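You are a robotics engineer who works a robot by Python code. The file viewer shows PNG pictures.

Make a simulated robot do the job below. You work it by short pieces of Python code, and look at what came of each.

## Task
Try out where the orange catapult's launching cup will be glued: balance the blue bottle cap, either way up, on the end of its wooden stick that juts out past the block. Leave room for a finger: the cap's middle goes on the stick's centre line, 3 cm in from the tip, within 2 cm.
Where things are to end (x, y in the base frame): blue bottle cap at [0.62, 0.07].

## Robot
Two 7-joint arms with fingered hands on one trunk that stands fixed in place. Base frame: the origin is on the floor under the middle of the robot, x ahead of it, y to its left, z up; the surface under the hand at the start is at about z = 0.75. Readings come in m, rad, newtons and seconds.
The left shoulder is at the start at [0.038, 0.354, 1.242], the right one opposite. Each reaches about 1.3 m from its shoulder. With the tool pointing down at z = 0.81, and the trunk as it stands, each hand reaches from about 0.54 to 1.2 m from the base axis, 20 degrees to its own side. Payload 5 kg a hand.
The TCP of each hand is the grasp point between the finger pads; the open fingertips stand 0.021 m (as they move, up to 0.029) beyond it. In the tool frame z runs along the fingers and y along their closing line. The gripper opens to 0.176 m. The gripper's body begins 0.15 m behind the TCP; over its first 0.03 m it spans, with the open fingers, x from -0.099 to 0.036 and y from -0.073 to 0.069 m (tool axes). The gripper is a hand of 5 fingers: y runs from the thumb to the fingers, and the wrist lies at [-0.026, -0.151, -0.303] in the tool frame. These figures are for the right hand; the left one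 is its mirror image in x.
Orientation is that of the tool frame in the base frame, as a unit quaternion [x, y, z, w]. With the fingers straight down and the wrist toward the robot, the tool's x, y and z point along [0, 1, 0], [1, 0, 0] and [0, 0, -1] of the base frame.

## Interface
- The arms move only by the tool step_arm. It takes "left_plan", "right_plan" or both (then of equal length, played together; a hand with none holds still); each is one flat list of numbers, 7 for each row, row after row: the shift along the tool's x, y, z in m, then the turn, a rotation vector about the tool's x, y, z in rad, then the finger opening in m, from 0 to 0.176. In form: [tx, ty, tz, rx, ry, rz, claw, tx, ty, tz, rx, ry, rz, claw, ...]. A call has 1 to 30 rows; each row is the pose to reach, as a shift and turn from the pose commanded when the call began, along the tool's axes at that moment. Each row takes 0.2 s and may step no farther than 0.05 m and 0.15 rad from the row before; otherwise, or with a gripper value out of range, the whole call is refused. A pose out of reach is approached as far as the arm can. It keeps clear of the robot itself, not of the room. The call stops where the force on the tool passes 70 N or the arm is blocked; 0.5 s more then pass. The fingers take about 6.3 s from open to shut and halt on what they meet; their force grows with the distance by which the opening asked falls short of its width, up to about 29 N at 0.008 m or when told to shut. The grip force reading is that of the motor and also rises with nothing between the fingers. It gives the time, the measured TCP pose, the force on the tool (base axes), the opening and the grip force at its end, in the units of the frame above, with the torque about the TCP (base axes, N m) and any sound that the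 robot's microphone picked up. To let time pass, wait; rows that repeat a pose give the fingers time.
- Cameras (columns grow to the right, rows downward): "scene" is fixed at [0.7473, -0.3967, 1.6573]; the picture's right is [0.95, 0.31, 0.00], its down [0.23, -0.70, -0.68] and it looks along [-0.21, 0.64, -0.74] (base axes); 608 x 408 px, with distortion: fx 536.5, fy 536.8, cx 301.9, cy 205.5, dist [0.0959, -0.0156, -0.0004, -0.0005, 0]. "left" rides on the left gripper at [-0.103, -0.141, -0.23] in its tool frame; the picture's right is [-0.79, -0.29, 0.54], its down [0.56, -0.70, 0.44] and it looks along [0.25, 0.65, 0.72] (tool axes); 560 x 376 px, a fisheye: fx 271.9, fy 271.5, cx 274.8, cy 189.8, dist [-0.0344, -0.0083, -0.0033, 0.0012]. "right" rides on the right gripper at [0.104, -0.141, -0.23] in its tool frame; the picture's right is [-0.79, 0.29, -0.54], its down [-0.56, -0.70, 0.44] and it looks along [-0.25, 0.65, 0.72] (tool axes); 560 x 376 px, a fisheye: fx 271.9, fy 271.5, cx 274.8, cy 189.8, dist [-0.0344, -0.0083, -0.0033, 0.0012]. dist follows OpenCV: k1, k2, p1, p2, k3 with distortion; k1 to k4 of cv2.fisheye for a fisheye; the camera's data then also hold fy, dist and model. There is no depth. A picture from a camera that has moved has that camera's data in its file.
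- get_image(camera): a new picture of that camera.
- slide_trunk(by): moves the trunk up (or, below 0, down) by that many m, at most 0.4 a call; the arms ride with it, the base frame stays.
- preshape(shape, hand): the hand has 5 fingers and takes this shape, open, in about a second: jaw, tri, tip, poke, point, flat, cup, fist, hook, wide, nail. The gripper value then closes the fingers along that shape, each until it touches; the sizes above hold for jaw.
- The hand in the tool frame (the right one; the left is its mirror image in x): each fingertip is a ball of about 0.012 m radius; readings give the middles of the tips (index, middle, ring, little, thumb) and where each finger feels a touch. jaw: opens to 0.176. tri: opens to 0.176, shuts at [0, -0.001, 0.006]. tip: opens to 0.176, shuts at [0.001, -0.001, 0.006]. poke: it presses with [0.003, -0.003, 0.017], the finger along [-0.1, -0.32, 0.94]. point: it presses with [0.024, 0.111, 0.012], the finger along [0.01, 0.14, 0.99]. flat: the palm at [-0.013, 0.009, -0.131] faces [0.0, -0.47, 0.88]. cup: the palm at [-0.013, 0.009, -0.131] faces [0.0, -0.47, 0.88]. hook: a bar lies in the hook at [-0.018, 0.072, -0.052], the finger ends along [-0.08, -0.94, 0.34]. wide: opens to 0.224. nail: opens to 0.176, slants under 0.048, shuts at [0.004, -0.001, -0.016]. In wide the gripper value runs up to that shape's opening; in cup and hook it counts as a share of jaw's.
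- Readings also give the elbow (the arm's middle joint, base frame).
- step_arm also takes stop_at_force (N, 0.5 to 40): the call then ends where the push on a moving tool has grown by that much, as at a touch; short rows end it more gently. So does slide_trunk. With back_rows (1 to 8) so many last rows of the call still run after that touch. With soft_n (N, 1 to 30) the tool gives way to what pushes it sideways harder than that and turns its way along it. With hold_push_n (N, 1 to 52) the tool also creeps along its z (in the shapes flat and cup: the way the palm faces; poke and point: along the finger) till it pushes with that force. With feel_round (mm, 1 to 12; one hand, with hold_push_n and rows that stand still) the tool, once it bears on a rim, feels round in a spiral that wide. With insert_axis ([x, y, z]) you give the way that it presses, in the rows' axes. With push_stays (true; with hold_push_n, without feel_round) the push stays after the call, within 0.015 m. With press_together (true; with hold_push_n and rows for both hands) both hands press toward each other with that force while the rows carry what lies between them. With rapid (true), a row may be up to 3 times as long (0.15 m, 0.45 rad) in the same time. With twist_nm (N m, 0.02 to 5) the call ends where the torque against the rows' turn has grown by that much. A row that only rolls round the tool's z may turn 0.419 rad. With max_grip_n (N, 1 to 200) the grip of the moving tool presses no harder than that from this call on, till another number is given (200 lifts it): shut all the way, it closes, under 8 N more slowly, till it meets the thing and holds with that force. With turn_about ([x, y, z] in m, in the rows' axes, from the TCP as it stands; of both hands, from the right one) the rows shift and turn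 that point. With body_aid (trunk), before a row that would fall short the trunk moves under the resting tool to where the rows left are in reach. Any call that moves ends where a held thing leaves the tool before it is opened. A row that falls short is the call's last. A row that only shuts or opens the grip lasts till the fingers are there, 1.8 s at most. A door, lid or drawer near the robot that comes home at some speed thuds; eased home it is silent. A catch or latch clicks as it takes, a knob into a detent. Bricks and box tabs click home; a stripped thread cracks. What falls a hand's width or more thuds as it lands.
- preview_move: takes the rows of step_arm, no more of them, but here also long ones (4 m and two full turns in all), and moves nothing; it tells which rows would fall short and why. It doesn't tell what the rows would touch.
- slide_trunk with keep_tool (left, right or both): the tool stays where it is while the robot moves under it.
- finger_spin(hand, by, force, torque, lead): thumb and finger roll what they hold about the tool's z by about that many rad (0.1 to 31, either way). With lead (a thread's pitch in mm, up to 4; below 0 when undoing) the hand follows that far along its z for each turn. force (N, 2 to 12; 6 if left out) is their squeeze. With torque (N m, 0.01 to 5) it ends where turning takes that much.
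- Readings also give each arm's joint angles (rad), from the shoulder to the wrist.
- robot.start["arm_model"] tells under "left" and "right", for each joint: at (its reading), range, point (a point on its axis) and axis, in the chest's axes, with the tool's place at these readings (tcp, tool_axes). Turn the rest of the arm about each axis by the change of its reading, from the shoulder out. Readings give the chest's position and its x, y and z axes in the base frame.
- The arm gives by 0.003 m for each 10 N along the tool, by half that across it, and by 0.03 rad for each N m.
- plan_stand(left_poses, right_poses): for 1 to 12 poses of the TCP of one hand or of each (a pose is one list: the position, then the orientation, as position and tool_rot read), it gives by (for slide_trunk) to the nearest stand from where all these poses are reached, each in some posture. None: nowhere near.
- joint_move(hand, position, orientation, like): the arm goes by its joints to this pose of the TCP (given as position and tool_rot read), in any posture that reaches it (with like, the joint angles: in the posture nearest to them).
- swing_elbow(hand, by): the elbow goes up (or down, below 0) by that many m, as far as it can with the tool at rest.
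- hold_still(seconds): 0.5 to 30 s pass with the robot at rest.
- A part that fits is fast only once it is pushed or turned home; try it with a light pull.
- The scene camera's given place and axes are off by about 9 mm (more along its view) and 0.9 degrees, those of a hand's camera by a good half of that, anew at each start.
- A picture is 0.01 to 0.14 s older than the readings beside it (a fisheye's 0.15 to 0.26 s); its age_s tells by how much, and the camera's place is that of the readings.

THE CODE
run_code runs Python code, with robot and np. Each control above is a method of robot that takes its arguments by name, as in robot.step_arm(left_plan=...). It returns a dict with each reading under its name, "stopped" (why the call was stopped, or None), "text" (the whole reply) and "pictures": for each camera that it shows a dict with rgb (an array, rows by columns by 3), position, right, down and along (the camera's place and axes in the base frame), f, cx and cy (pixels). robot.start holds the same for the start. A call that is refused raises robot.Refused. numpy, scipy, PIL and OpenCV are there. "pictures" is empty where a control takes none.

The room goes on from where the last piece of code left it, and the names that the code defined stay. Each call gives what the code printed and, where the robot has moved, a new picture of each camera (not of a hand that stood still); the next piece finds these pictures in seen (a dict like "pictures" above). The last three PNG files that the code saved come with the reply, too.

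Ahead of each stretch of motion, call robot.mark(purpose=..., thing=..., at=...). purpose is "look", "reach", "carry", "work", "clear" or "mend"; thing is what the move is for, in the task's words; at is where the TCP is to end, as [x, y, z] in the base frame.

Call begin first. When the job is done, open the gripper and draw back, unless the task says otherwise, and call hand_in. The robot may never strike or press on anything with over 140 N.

Request:
begin()

```text
The code runs in /workdir/runs/start0.
time_s: 0.0
left_position: [0.7387, 0.5396, 1.0257]
left_tool_rot: [0.708, 0.706, -0.001, -0.002]
left_contact_force: [0.3, -0.5, -0.2]
left_moment: [0.02, -0.02, 0.0]
left_grip_width: 0.1756
left_gripper_force: 0.1
left_shape: jaw
left_fingertips: [[-0.0107, 0.1002, 0.0065], [0.0188, 0.1, 0.0067], [0.0475, 0.1008, -0.0002], [0.0744, 0.0979, -0.0315], [-0.0002, -0.1009, 0.0038]]
left_joint angles: [0.792, 0.909, -0.197, 2.002, 0.922, -1.745, 0.461]
left_elbow: [0.2729, 0.7426, 1.0328]
right_position: [0.8844, -0.2392, 1.0047]
right_tool_rot: [0.707, 0.707, 0.0, -0.001]
right_contact_force: [0.5, 0.9, 0.5]
right_moment: [0.0, -0.01, 0.03]
right_grip_width: 0.1756
right_gripper_force: 0.0
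right_shape: jaw
right_fingertips: [[0.0104, 0.0998, 0.0057], [-0.0192, 0.1, 0.0066], [-0.0484, 0.1008, -0.0006], [-0.0747, 0.0986, -0.0318], [-0.0002, -0.1008, 0.0039]]
right_joint angles: [1.059, 0.305, -0.51, 1.707, 0.435, -1.84, 0.546]
right_elbow: [0.4585, -0.4887, 1.0037]
trunk travel left (down, up): [-0.402, 0.399]
chest position: [0.0353, 0.0015, 1.2433]
chest axes: [[0.9965, -0.0002, -0.0837], [0.0002, 1.0, -0.0001], [0.0837, 0.0001, 0.9965]]
at 0 s; pictures: scene, right, left
```

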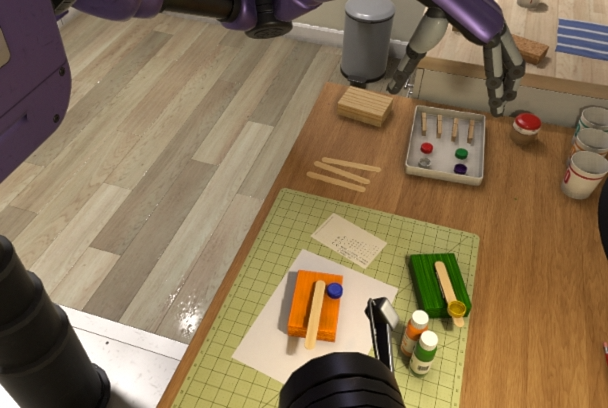

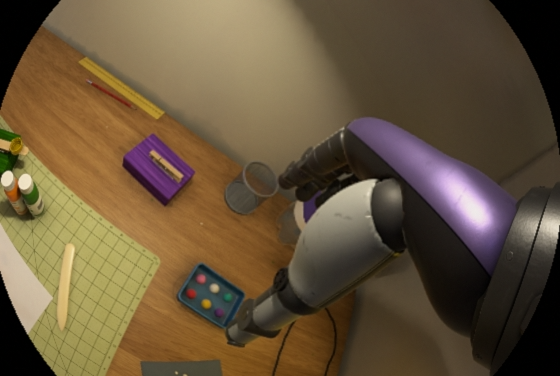

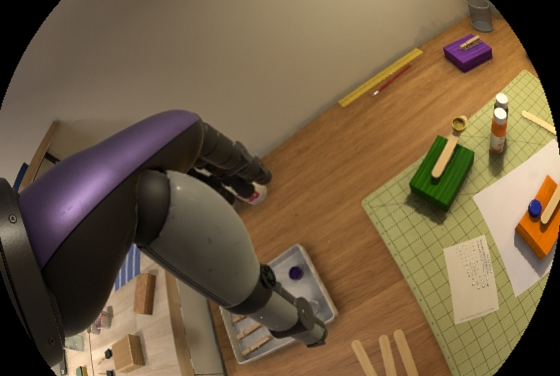

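```python
import cv2, json
from PIL import Image
st=robot.start
print(st.keys())
for k,v in st['pictures'].items():
    print(k,{a:(b if a!='rgb' else b.shape) for a,b in v.items()})
print(st['arm_model'])
def crop(p,box,s,name):
    im=Image.fromarray(p['rgb'].astype(np.uint8)).crop(box)
    im=im.resize((im.width*s,im.height*s),Image.BICUBIC); im.save(name)
crop(st['pictures']['scene'],(270,250,370,360),9,'a.png')
crop(st['pictures']['left'],(480,160,560,270),9,'b.png')
crop(st['pictures']['scene'],(0,0,608,408),2,'c.png')
```

```text
dict_keys(['stopped', 'text', 'time_s', 'left_position', 'left_tool_rot', 'left_contact_force', 'left_moment', 'left_grip_width', 'left_gripper_force', 'left_shape', 'left_fingertips', 'left_joint angles', 'left_elbow', 'right_position', 'right_tool_rot', 'right_contact_force', 'right_moment', 'right_grip_width', 'right_gripper_force', 'right_shape', 'right_fingertips', 'right_joint angles', 'right_elbow', 'trunk travel left (down, up)', 'chest position', 'chest axes', 'pictures', 'arm_model'])
scene {'position': array([ 0.7473, -0.3967,  1.6573]), 'right': array([0.9498, 0.3127, 0.    ]), 'down': array([ 0.2305, -0.7001, -0.6758]), 'along': array([-0.2113,  0.6419, -0.7371]), 'f': 536.5, 'cx': 301.9, 'cy': 205.5, 'fy': 536.8, 'dist': array([ 0.0959, -0.0156, -0.0004, -0.0005,  0.    ]), 'model': 'radial', 'age_s': 0.098, 'rgb': (408, 608, 3)}
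right {'position': array([ 0.7441, -0.1353,  1.2351]), 'right': array([ 0.2871, -0.7912,  0.54  ]), 'down': array([-0.7034, -0.5568, -0.4418]), 'along': array([ 0.6502, -0.253 , -0.7164]), 'f': 271.9, 'cx': 274.8, 'cy': 189.8, 'fy': 271.5, 'dist': array([-0.0344, -0.0083, -0.0033,  0.0012]), 'model': 'fisheye', 'age_s': 0.203, 'rgb': (376, 560, 3)}
left {'position': array([0.599 , 0.4348, 1.2562]), 'right': array([-0.2897, -0.7891, -0.5417]), 'down': array([-0.7025,  0.5596, -0.4396]), 'along': array([ 0.6501,  0.2533, -0.7164]), 'f': 271.9, 'cx': 274.8, 'cy': 189.8, 'fy': 271.5, 'dist': array([-0.0344, -0.0083, -0.0033,  0.0012]), 'model': 'fisheye', 'age_s': 0.221, 'rgb': (376, 560, 3)}
{'left': {'at': [0.79273, 0.91001, -0.19722, 2.00189, 0.92153, -1.74533, 0.45989], 'range': [[-1.15192, 2.96706], [-0.40143, 2.56563], [-2.56563, 2.56563], [0.03491, 2.51327], [-2.86234, 2.86234], [-2.00713, 2.00713], [-3.00197, 3.00197]], 'point': [[0.002, 0.2682, -0.0006], [0.002, 0.354, -0.0006], [0.0684, 0.4722, -0.0641], [0.2524, 0.7437, -0.1903], [0.3578, 0.7034, -0.0885], [0.5246, 0.5658, 0.1382], [0.5618, 0.5659, 0.0977]], 'axis': [[0.0, -1.0, -0.0001], [0.6916, -0.0001, 0.7223], [-0.4433, -0.7896, 0.4243], [0.4237, -0.6017, -0.6771], [-0.5324, 0.4393, -0.7236], [-0.3276, -0.8951, -0.3024], [-0.6763, -0.0014, 0.7367]], 'slides': [False, False, False, False, False, False, False], 'tcp': [0.7039, 0.5401, -0.1485], 'tool_axes': [[0.0007, 1.0, 0.0025], [0.9953, -0.0009, 0.0968], [0.0968, 0.0025, -0.9953]]}, 'right': {'at': [1.05976, 0.30578, -0.50929, 1.70658, 0.43529, -1.8401, 0.54664], 'range': [[-1.15192, 2.96706], [-0.40143, 2.56563], [-2.56563, 2.56563], [0.03491, 2.51327], [-2.86234, 2.86234], [-2.00713, 2.00713], [-3.00197, 3.00197]], 'point': [[0.002, -0.2685, -0.0006], [0.002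, -0.3543, -0.0006], [0.1276, -0.3994, -0.0687], [0.4406, -0.4875, -0.2018], [0.5367, -0.4222, -0.1038], [0.6703, -0.2651, 0.1321], [0.7076, -0.2652, 0.0916]], 'axis': [[0.0, -1.0, -0.0001], [-0.4764, 0.0001, -0.8792], [0.8384, -0.301, -0.4543], [0.0011, -0.8327, 0.5538], [0.4264, 0.5013, 0.7529], [0.3824, -0.8542, 0.3522], [0.6768, -0.0006, -0.7362]], 'slides': [False, False, False, False, False, False, False], 'tcp': [0.8499, -0.2391, -0.1544], 'tool_axes': [[0.0003, 1.0, -0.0005], [0.9952, -0.0003, 0.0975], [0.0975, -0.0005, -0.9952]]}}
at 0 s; pictures: a.png, b.png, c.png
```

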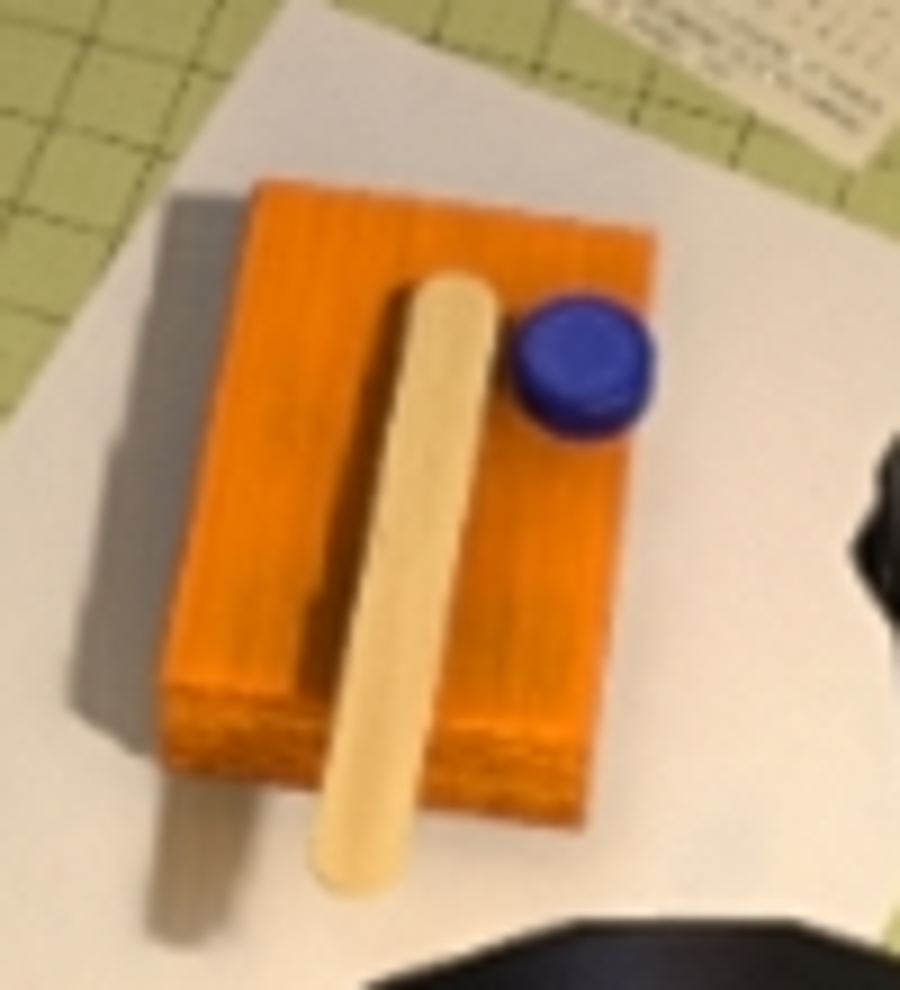

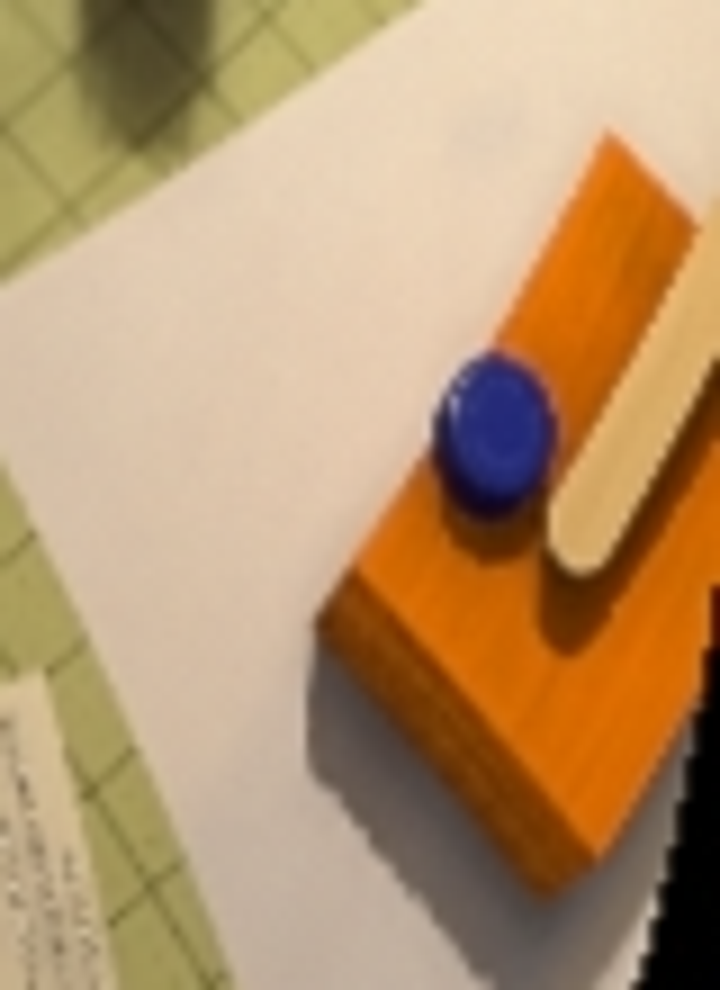

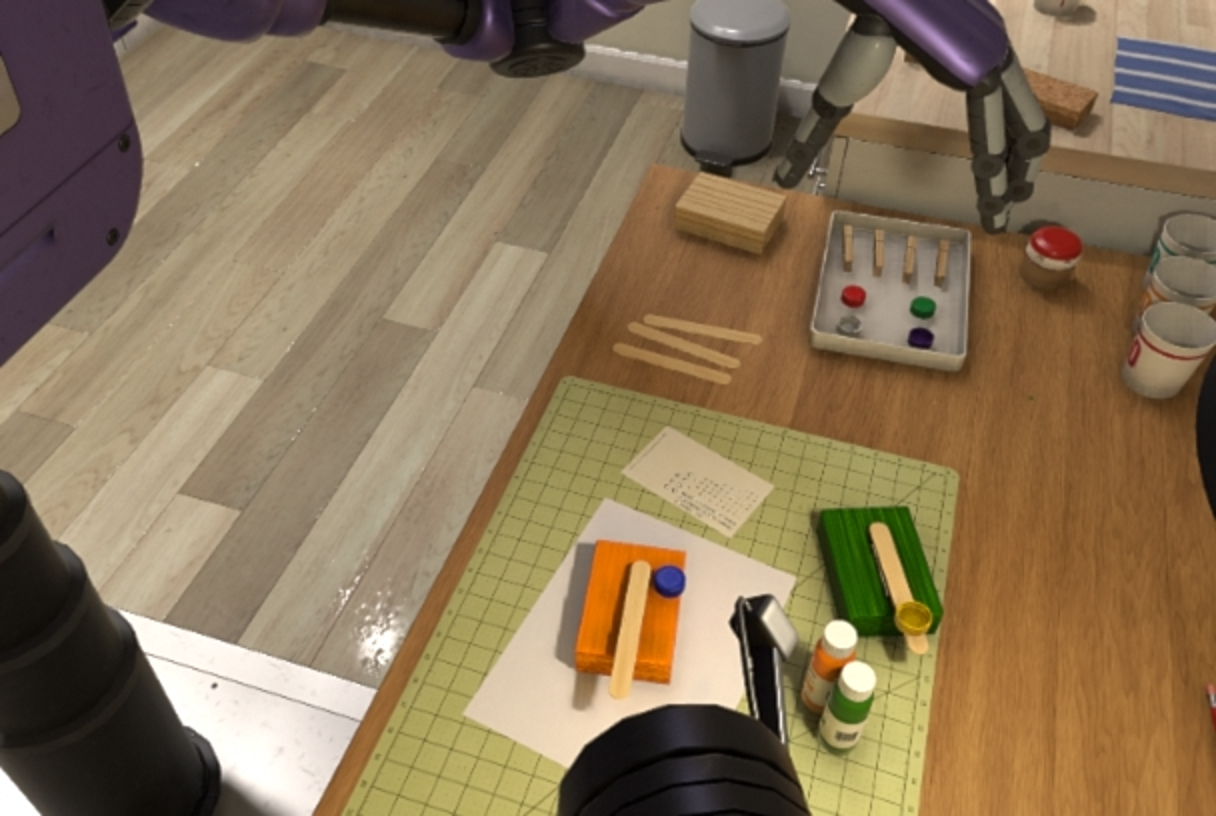

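```python
from scipy.spatial.transform import Rotation as R
from scipy.optimize import least_squares
np.set_printoptions(precision=4,suppress=True)
def Kmat(p): return np.array([[p['f'],0,p['cx']],[0,p['fy'],p['cy']],[0,0,1.]])
def Rc(p):
    M=np.array([p['right'],p['down'],p['along']]).T
    u,s,vt=np.linalg.svd(M); return u@vt
def ray(p,uv):
    a=np.array([[uv]],float)
    if p['model']=='fisheye': n=cv2.fisheye.undistortPoints(a,Kmat(p),np.array(p['dist'],float))
    else: n=cv2.undistortPoints(a,Kmat(p),np.array(p['dist'],float))
    d=Rc(p)@np.array([n[0,0,0],n[0,0,1],1]); return np.array(p['position']),d/np.linalg.norm(d)
def proj(p,X):
    X=np.atleast_2d(np.array(X,float)); c=(X-np.array(p['position']))@Rc(p)
    if p['model']=='fisheye':
        r=np.hypot(c[:,0],c[:,1]); th=np.arctan2(r,c[:,2]); k=p['dist']
        td=th*(1+k[0]*th**2+k[1]*th**4+k[2]*th**6+k[3]*th**8)
        return np.c_[p['f']*td*c[:,0]/r+p['cx'],p['fy']*td*c[:,1]/r+p['cy']]
    return cv2.projectPoints(c,np.zeros(3),np.zeros(3),Kmat(p),np.array(p['dist'],float))[0][:,0]
def onz(p,uv,z):
    o,d=ray(p,uv); return o+d*(z-o[2])/d[2]
def tri(obs):
    A=np.zeros((3,3));b=np.zeros(3);rs=[ray(p,uv) for p,uv in obs]
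    for o,d in rs:
        M=np.eye(3)-np.outer(d,d);A+=M;b+=M@o
    X=np.linalg.solve(A,b)
    return X,[round(float(np.linalg.norm(np.cross(X-o,d))),4) for o,d in rs]
S=st['pictures']['scene'];L0=st['pictures']['left'];R0=st['pictures']['right']
def uc(x,y,ox,oy,s): return (ox+(x+.5)/s-.5, oy+(y+.5)/s-.5)
sa=lambda x,y:uc(x,y,270,250,9); lb=lambda x,y:uc(x,y,480,160,9)
pairs={'captop':(sa(584,356),lb(497,425)),'blk far right top':(sa(657,235),lb(356,568)),'blk far left top':(sa(257,180),lb(594,862)),'blk near right top':(sa(592,738),lb(609,127)),'stick rear':(sa(457,270),lb(572,575)),
'mat corner':((479,234),(362,202)),'paper corner':((397,288),(473,194)),'paper c2':((303,249),(516,295))}
for k,(a,b) in pairs.items(): print(k,*tri([(S,a),(L0,b)]))
for z in (.75,.78,.8,.82): print(z,onz(S,sa(355,895),z),onz(S,sa(584,828),z),onz(S,sa(592,738),z))
crop(S,(390,240,490,340),9,'a.png')
crop(L0,(400,100,500,220),8,'b.png')
crop(R0,(0,110,80,220),8,'c.png')
```

```text
captop [0.6306 0.1691 0.7952] [0.0041, 0.0041]
blk far right top [0.6345 0.2121 0.7831] [0.0031, 0.0031]
blk far left top [0.547  0.1987 0.7821] [0.0036, 0.0036]
blk near right top [0.6554 0.0877 0.7876] [0.004, 0.004]
stick rear [0.5974 0.1776 0.8005] [0.0018, 0.0018]
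mat corner [0.883  0.4418 0.7458] [0.0051, 0.0051]
paper corner [0.7444 0.2421 0.7511] [0.0066, 0.0066]
paper c2 [0.5306 0.278  0.7453] [0.0029, 0.0029]
0.75 [0.6111 0.0587 0.75  ] [0.6514 0.0877 0.75  ] [0.6474 0.1079 0.75  ]
0.78 [0.6156 0.0436 0.78  ] [0.6545 0.0716 0.78  ] [0.6507 0.0912 0.78  ]
0.8 [0.6186 0.0336 0.8   ] [0.6566 0.061  0.8   ] [0.6529 0.0801 0.8   ]
0.82 [0.6216 0.0236 0.82  ] [0.6588 0.0503 0.82  ] [0.6551 0.069  0.82  ]
at 0 s; pictures: a.png, b.png, c.png
```

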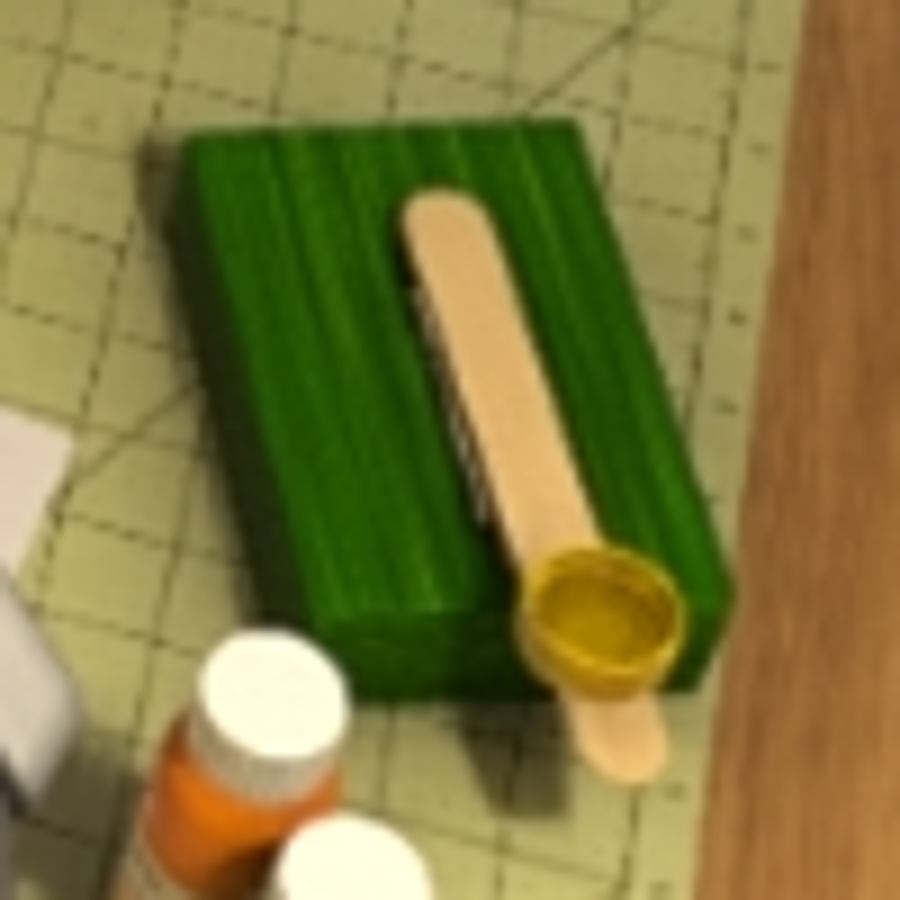

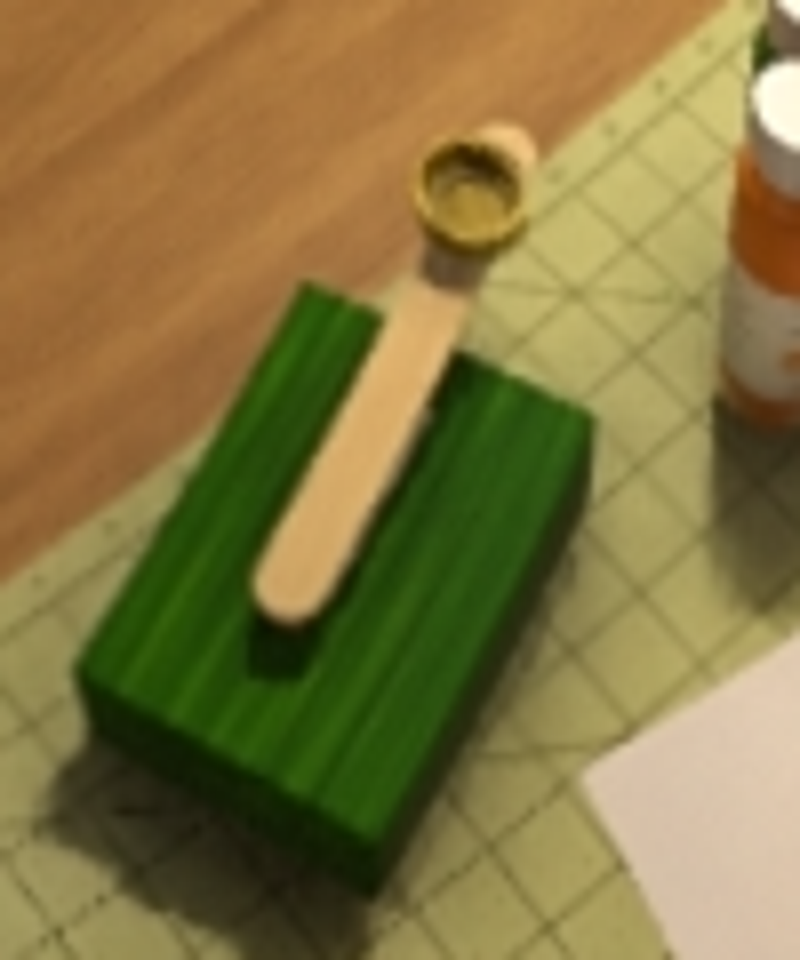

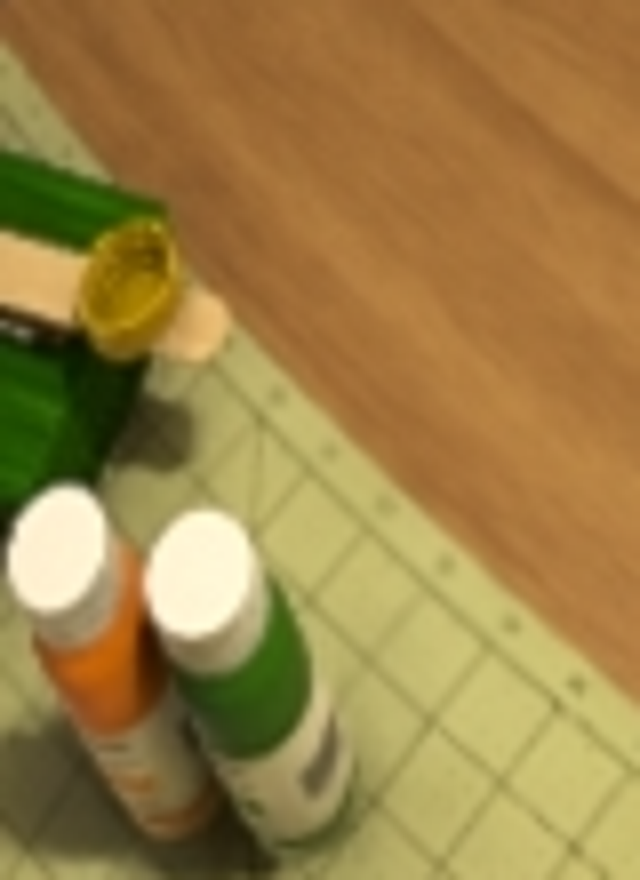

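```python
def Rdown(yaw):  # tool y points along yaw (deg) in base, z down
    a=np.radians(yaw); y=np.array([np.cos(a),np.sin(a),0]); z=np.array([0,0,-1.]); return R.from_matrix(np.array([np.cross(y,z),y,z]).T)
cmdP=np.array(st['left_position']); cmdR=R.from_quat(st['left_tool_rot'])
def row(P,Rt,g,P0=None,R0_=None):
    P0=cmdP if P0 is None else P0; R0_=cmdR if R0_ is None else R0_
    return [*map(float,R0_.inv().apply(np.array(P)-P0)),*map(float,(R0_.inv()*Rt).as_rotvec()),float(g)]
for py in (-81,-35,-20,9):
    rows=row([0.63,0.17,0.88],Rdown(-81),0.045)+row([0.63,0.17,0.79],Rdown(-81),0.045)+row([0.63,0.17,0.85],Rdown(-81),0.045)+row([0.62,0.07,0.85],Rdown(py),0.045)+row([0.62,0.07,0.81],Rdown(py),0.045)
    r=robot.preview_move(left_plan=rows); print(py,r['text'])
crop(S,(260,60,608,408),3,'a.png')
crop(L0,(200,0,560,376),3,'b.png')
crop(R0,(0,20,320,376),3,'c.png')
```

```text
-81 every row is in reach
left fingertips at the last pose, as now bent (base frame): [[0.626, -0.03, 0.803], [0.655, -0.025, 0.802], [0.684, -0.021, 0.809], [0.71, -0.014, 0.842], [0.605, 0.17, 0.805]]
-35 every row is in reach
left fingertips at the last pose, as now bent (base frame): [[0.697, 0.005, 0.804], [0.714, 0.029, 0.803], [0.731, 0.052, 0.81], [0.744, 0.076, 0.842], [0.538, 0.129, 0.805]]
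-20 every row is in reach
left fingertips at the last pose, as now bent (base frame): [[0.711, 0.026, 0.804], [0.721, 0.055, 0.803], [0.732, 0.081, 0.81], [0.738, 0.108, 0.842], [0.526, 0.105, 0.805]]
9 every row is in reach
left fingertips at the last pose, as now bent (base frame): [[0.721, 0.076, 0.804], [0.717, 0.105, 0.803], [0.713, 0.134, 0.81], [0.706, 0.16, 0.842], [0.521, 0.055, 0.805]]
at 0 s; pictures: scene, a.png, b.png, c.png
```

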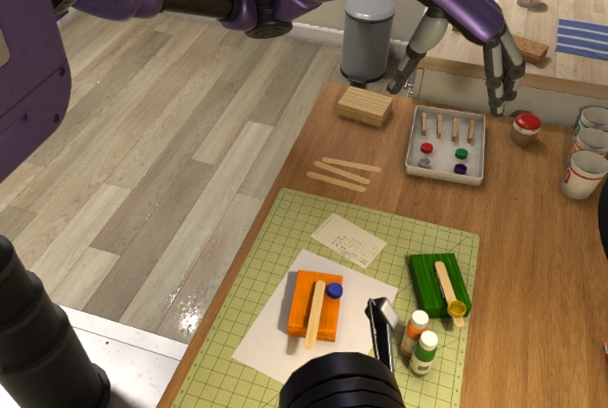

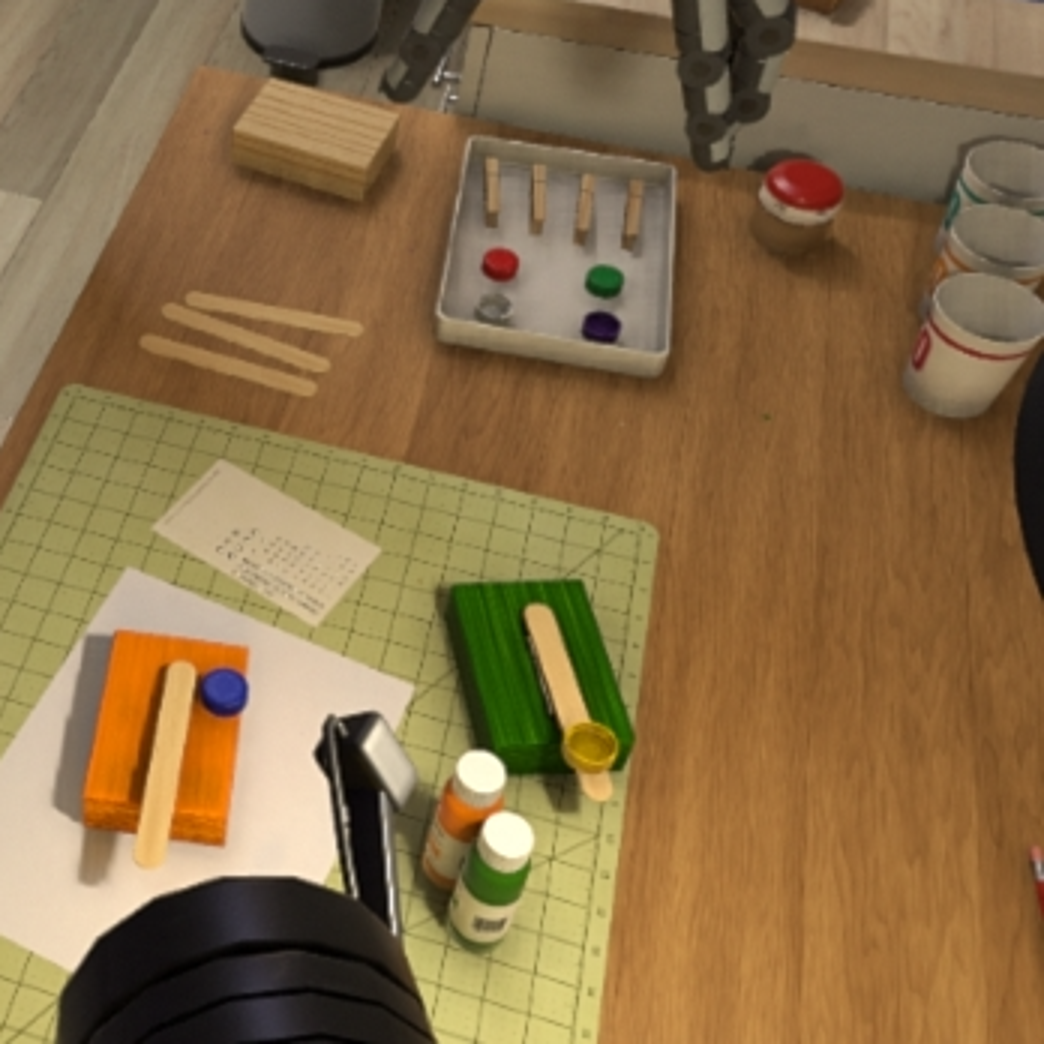

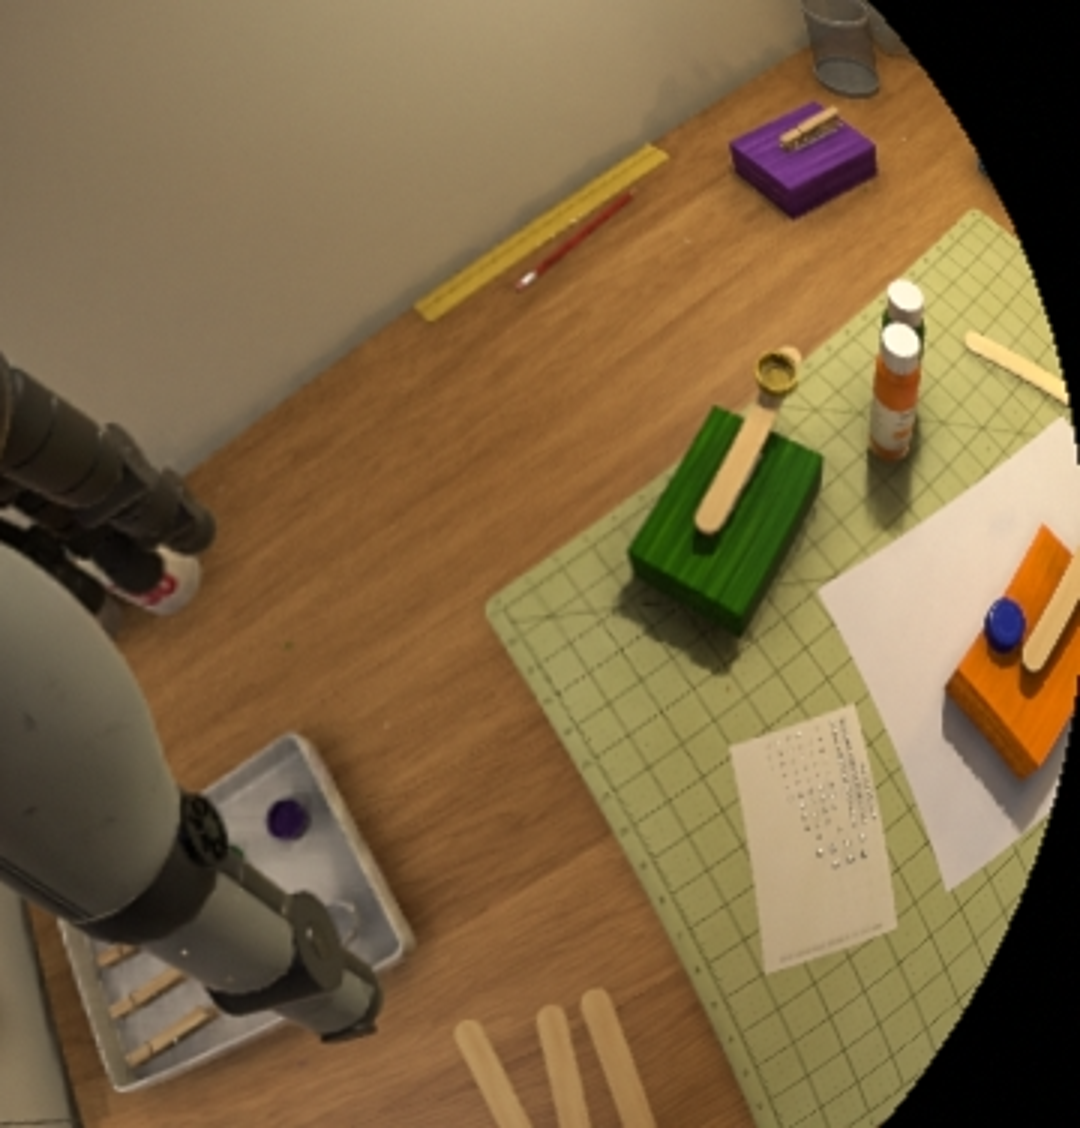

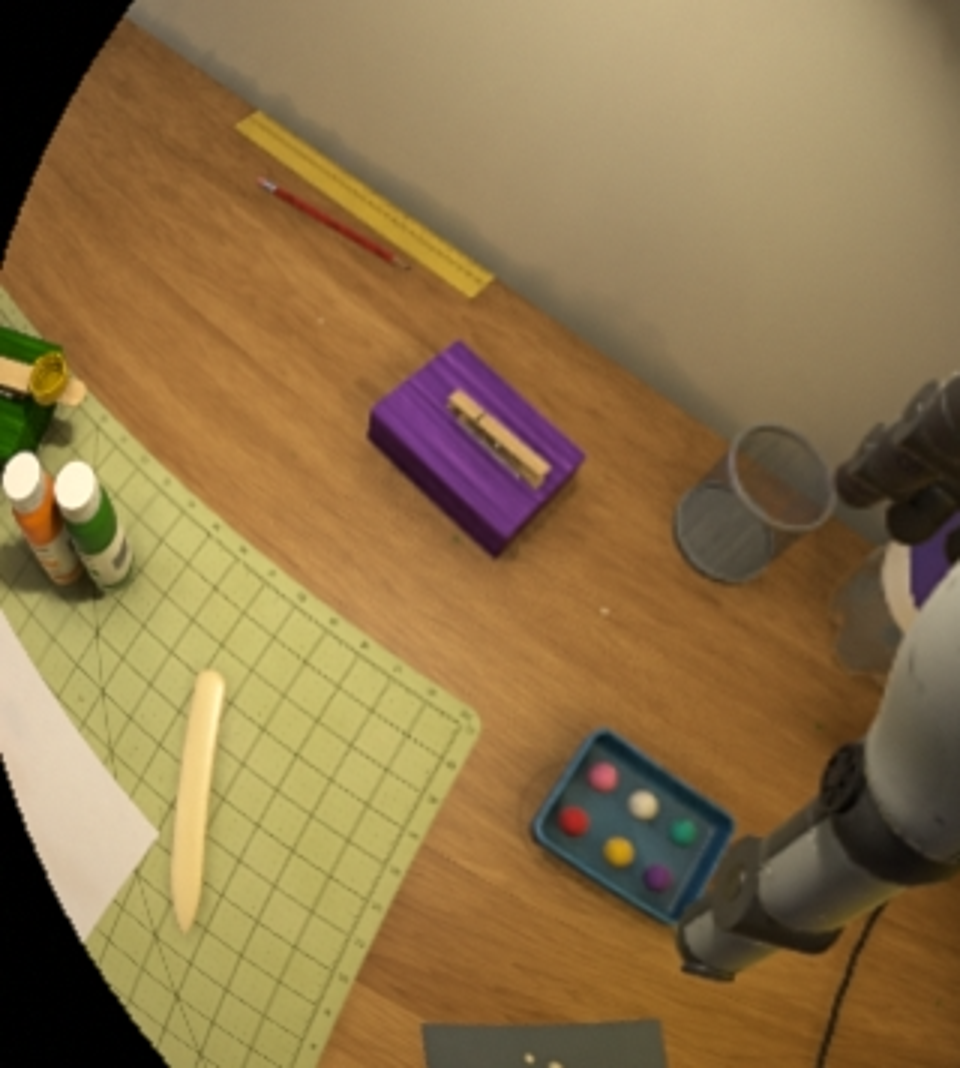

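```python
from scipy.spatial.transform import Slerp
views=[dict(p=L0,P=np.array(st['left_position']),Q=np.array(st['left_tool_rot']),tips=np.array(st['left_fingertips']),S=S)]
cmdG=0.176
def show(r):
    print('stopped',r['stopped'])
    for k in r:
        if k.startswith('left') or k in('time_s','chest position') or 'sound' in k: print(k,r[k])
def path(P,Rt,g,n,ease=True):
    sl=Slerp([0,1],R.concatenate([cmdR,Rt])); rows=[]
    for i in range(1,n+1):
        t=i/n; s=(0.5*t+0.5*(3*t*t-2*t**3)) if ease else t
        rows+=row(cmdP+(np.array(P)-cmdP)*s,sl(min(s,1)),cmdG+(g-cmdG)*t)
    return rows
def go(P,Rt,g,n,ease=True,**kw):
    global cmdP,cmdR,cmdG,last
    last=robot.step_arm(left_plan=path(P,Rt,g,n,ease),**kw)
    cmdP=np.array(P,float);cmdR=Rt;cmdG=g
    show(last); return last
def snap():
    a=robot.get_image(camera='left'); b=robot.get_image(camera='scene')
    v=dict(p=a['pictures']['left'],P=np.array(last['left_position']),Q=np.array(last['left_tool_rot']),tips=np.array(last['left_fingertips']),S=b['pictures']['scene'])
    views.append(v); return v
robot.mark(purpose='reach',thing='blue bottle cap',at=[0.63,0.17,0.79])
r=robot.preshape(shape='nail',hand='left'); print(r['text'])
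go([0.66,0.27,0.93],Rdown(-55),0.095,14)
v=snap(); crop(v['p'],(0,0,560,376),2,'a.png')
```

```text
time_s: 0.9
left_position: [0.7387, 0.5399, 1.0253]
left_tool_rot: [0.706, 0.708, 0.001, -0.002]
left_contact_force: [-0.8, -0.9, 0.4]
left_moment: [0.05, -0.04, 0.0]
left_grip_width: 0.1682
left_gripper_force: 0.1
left_shape: nail
left_fingertips: [[0.0003, 0.0998, 0.0049], [0.0162, -0.0062, -0.0752], [0.0435, -0.0142, -0.0893], [0.0639, -0.0168, -0.1002], [-0.0002, -0.1009, 0.0038]]
left_joint angles: [0.796, 0.909, -0.201, 2.004, 0.92, -1.749, 0.463]
left_elbow: [0.2727, 0.7422, 1.0326]
right_position: [0.883, -0.2403, 1.005]
right_tool_rot: [0.707, 0.707, -0.001, -0.001]
right_contact_force: [-1.2, -0.1, 0.6]
right_moment: [0.04, 0.0, 0.01]
right_grip_width: 0.1756
right_gripper_force: 0.0
right_shape: jaw
right_fingertips: [[0.0104, 0.0998, 0.0057], [-0.0192, 0.1, 0.0066], [-0.0484, 0.1008, -0.0006], [-0.0747, 0.0986, -0.0318], [-0.0002, -0.1008, 0.0039]]
right_joint angles: [1.059, 0.307, -0.51, 1.707, 0.436, -1.841, 0.546]
right_elbow: [0.4564, -0.4867, 1.0066]
trunk travel left (down, up): [-0.402, 0.399]
chest position: [0.0352, 0.0014, 1.2433]
chest axes: [[0.9965, -0.0002, -0.0836], [0.0002, 1.0, 0.0], [0.0836, 0.0, 0.9965]]
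stopped None
time_s 4.9
left_position [0.6602, 0.2701, 0.9302]
left_tool_rot [0.953, 0.303, -0.001, 0.0]
left_contact_force [0.6, 0.3, -0.3]
left_moment [-0.02, 0.0, 0.03]
left_grip_width 0.0941
left_gripper_force 0.0
left_shape nail
left_fingertips [[0.0005, 0.0595, 0.0071], [0.0167, -0.0069, -0.0815], [0.0436, -0.0118, -0.0966], [0.0638, -0.0137, -0.1088], [0.0002, -0.0605, 0.0052]]
left_joint angles [0.756, 0.703, -0.408, 2.103, 1.203, -1.599, -0.082]
left_elbow [0.3117, 0.6663, 0.9624]
left joints allow a turn about the tool's z of [3.142, -2.618]
chest position [0.0353, 0.0014, 1.2431]
at 5 s; pictures: scene, left, a.png
```

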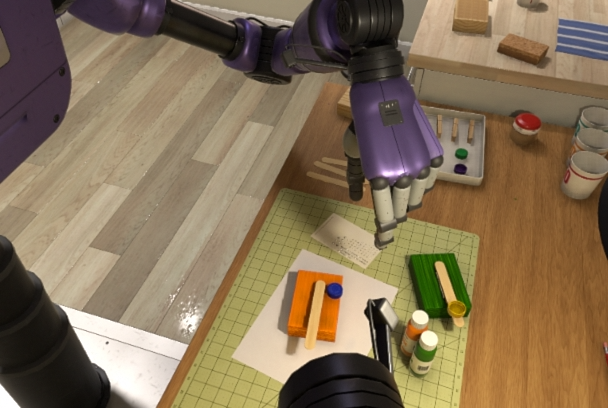

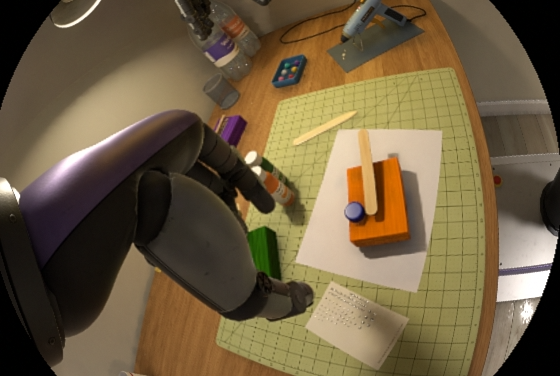

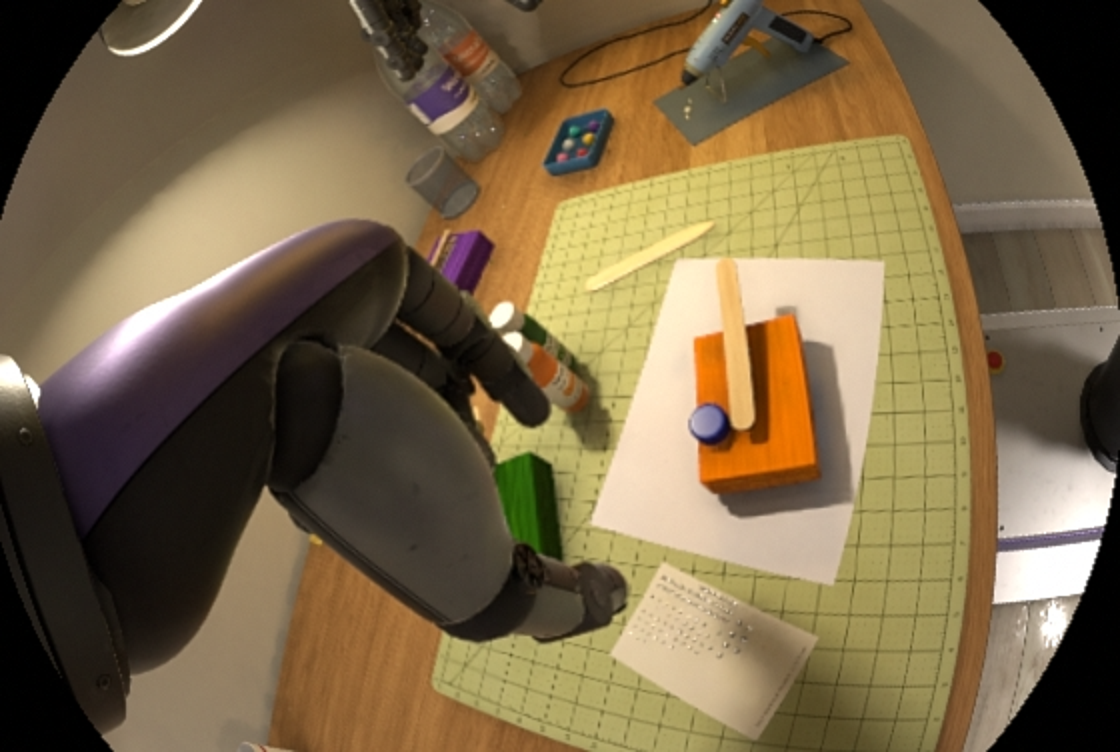

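```python
def avg(cam,n=6):
    ps=[robot.get_image(camera=cam)['pictures'][cam] for _ in range(n)]
    p=dict(ps[-1]); p['rgb']=np.mean([q['rgb'].astype(float) for q in ps],0); return p
v['p']=avg('left'); v['S']=avg('scene')
crop(v['p'],(325,120,425,255),8,'a.png')
crop(v['S'],(330,160,420,260),9,'b.png')
print(v['p']['position'],v['P']+R.from_quat(v['Q']).apply([-0.103,-0.141,-0.23]))
tw=v['P']+R.from_quat(v['Q']).apply(v['tips'])
print(proj(v['S'],tw),proj(v['p'],tw))
crop(v['p'],(220,160,340,330),6,'c.png')
```

```text
[0.4939 0.3253 1.1592] [0.4951 0.3259 1.1605]
[[383.2827 234.4548]
 [382.7767 171.3154]
 [397.2028 159.8883]
 [408.6377 151.5272]
 [358.5817 187.2928]] [[264.168  208.2039]
 [210.5704 235.2017]
 [177.872  248.875 ]
 [153.6033 256.4682]
 [296.4752 298.6155]]
at 5 s; pictures: a.png, b.png, c.png
```

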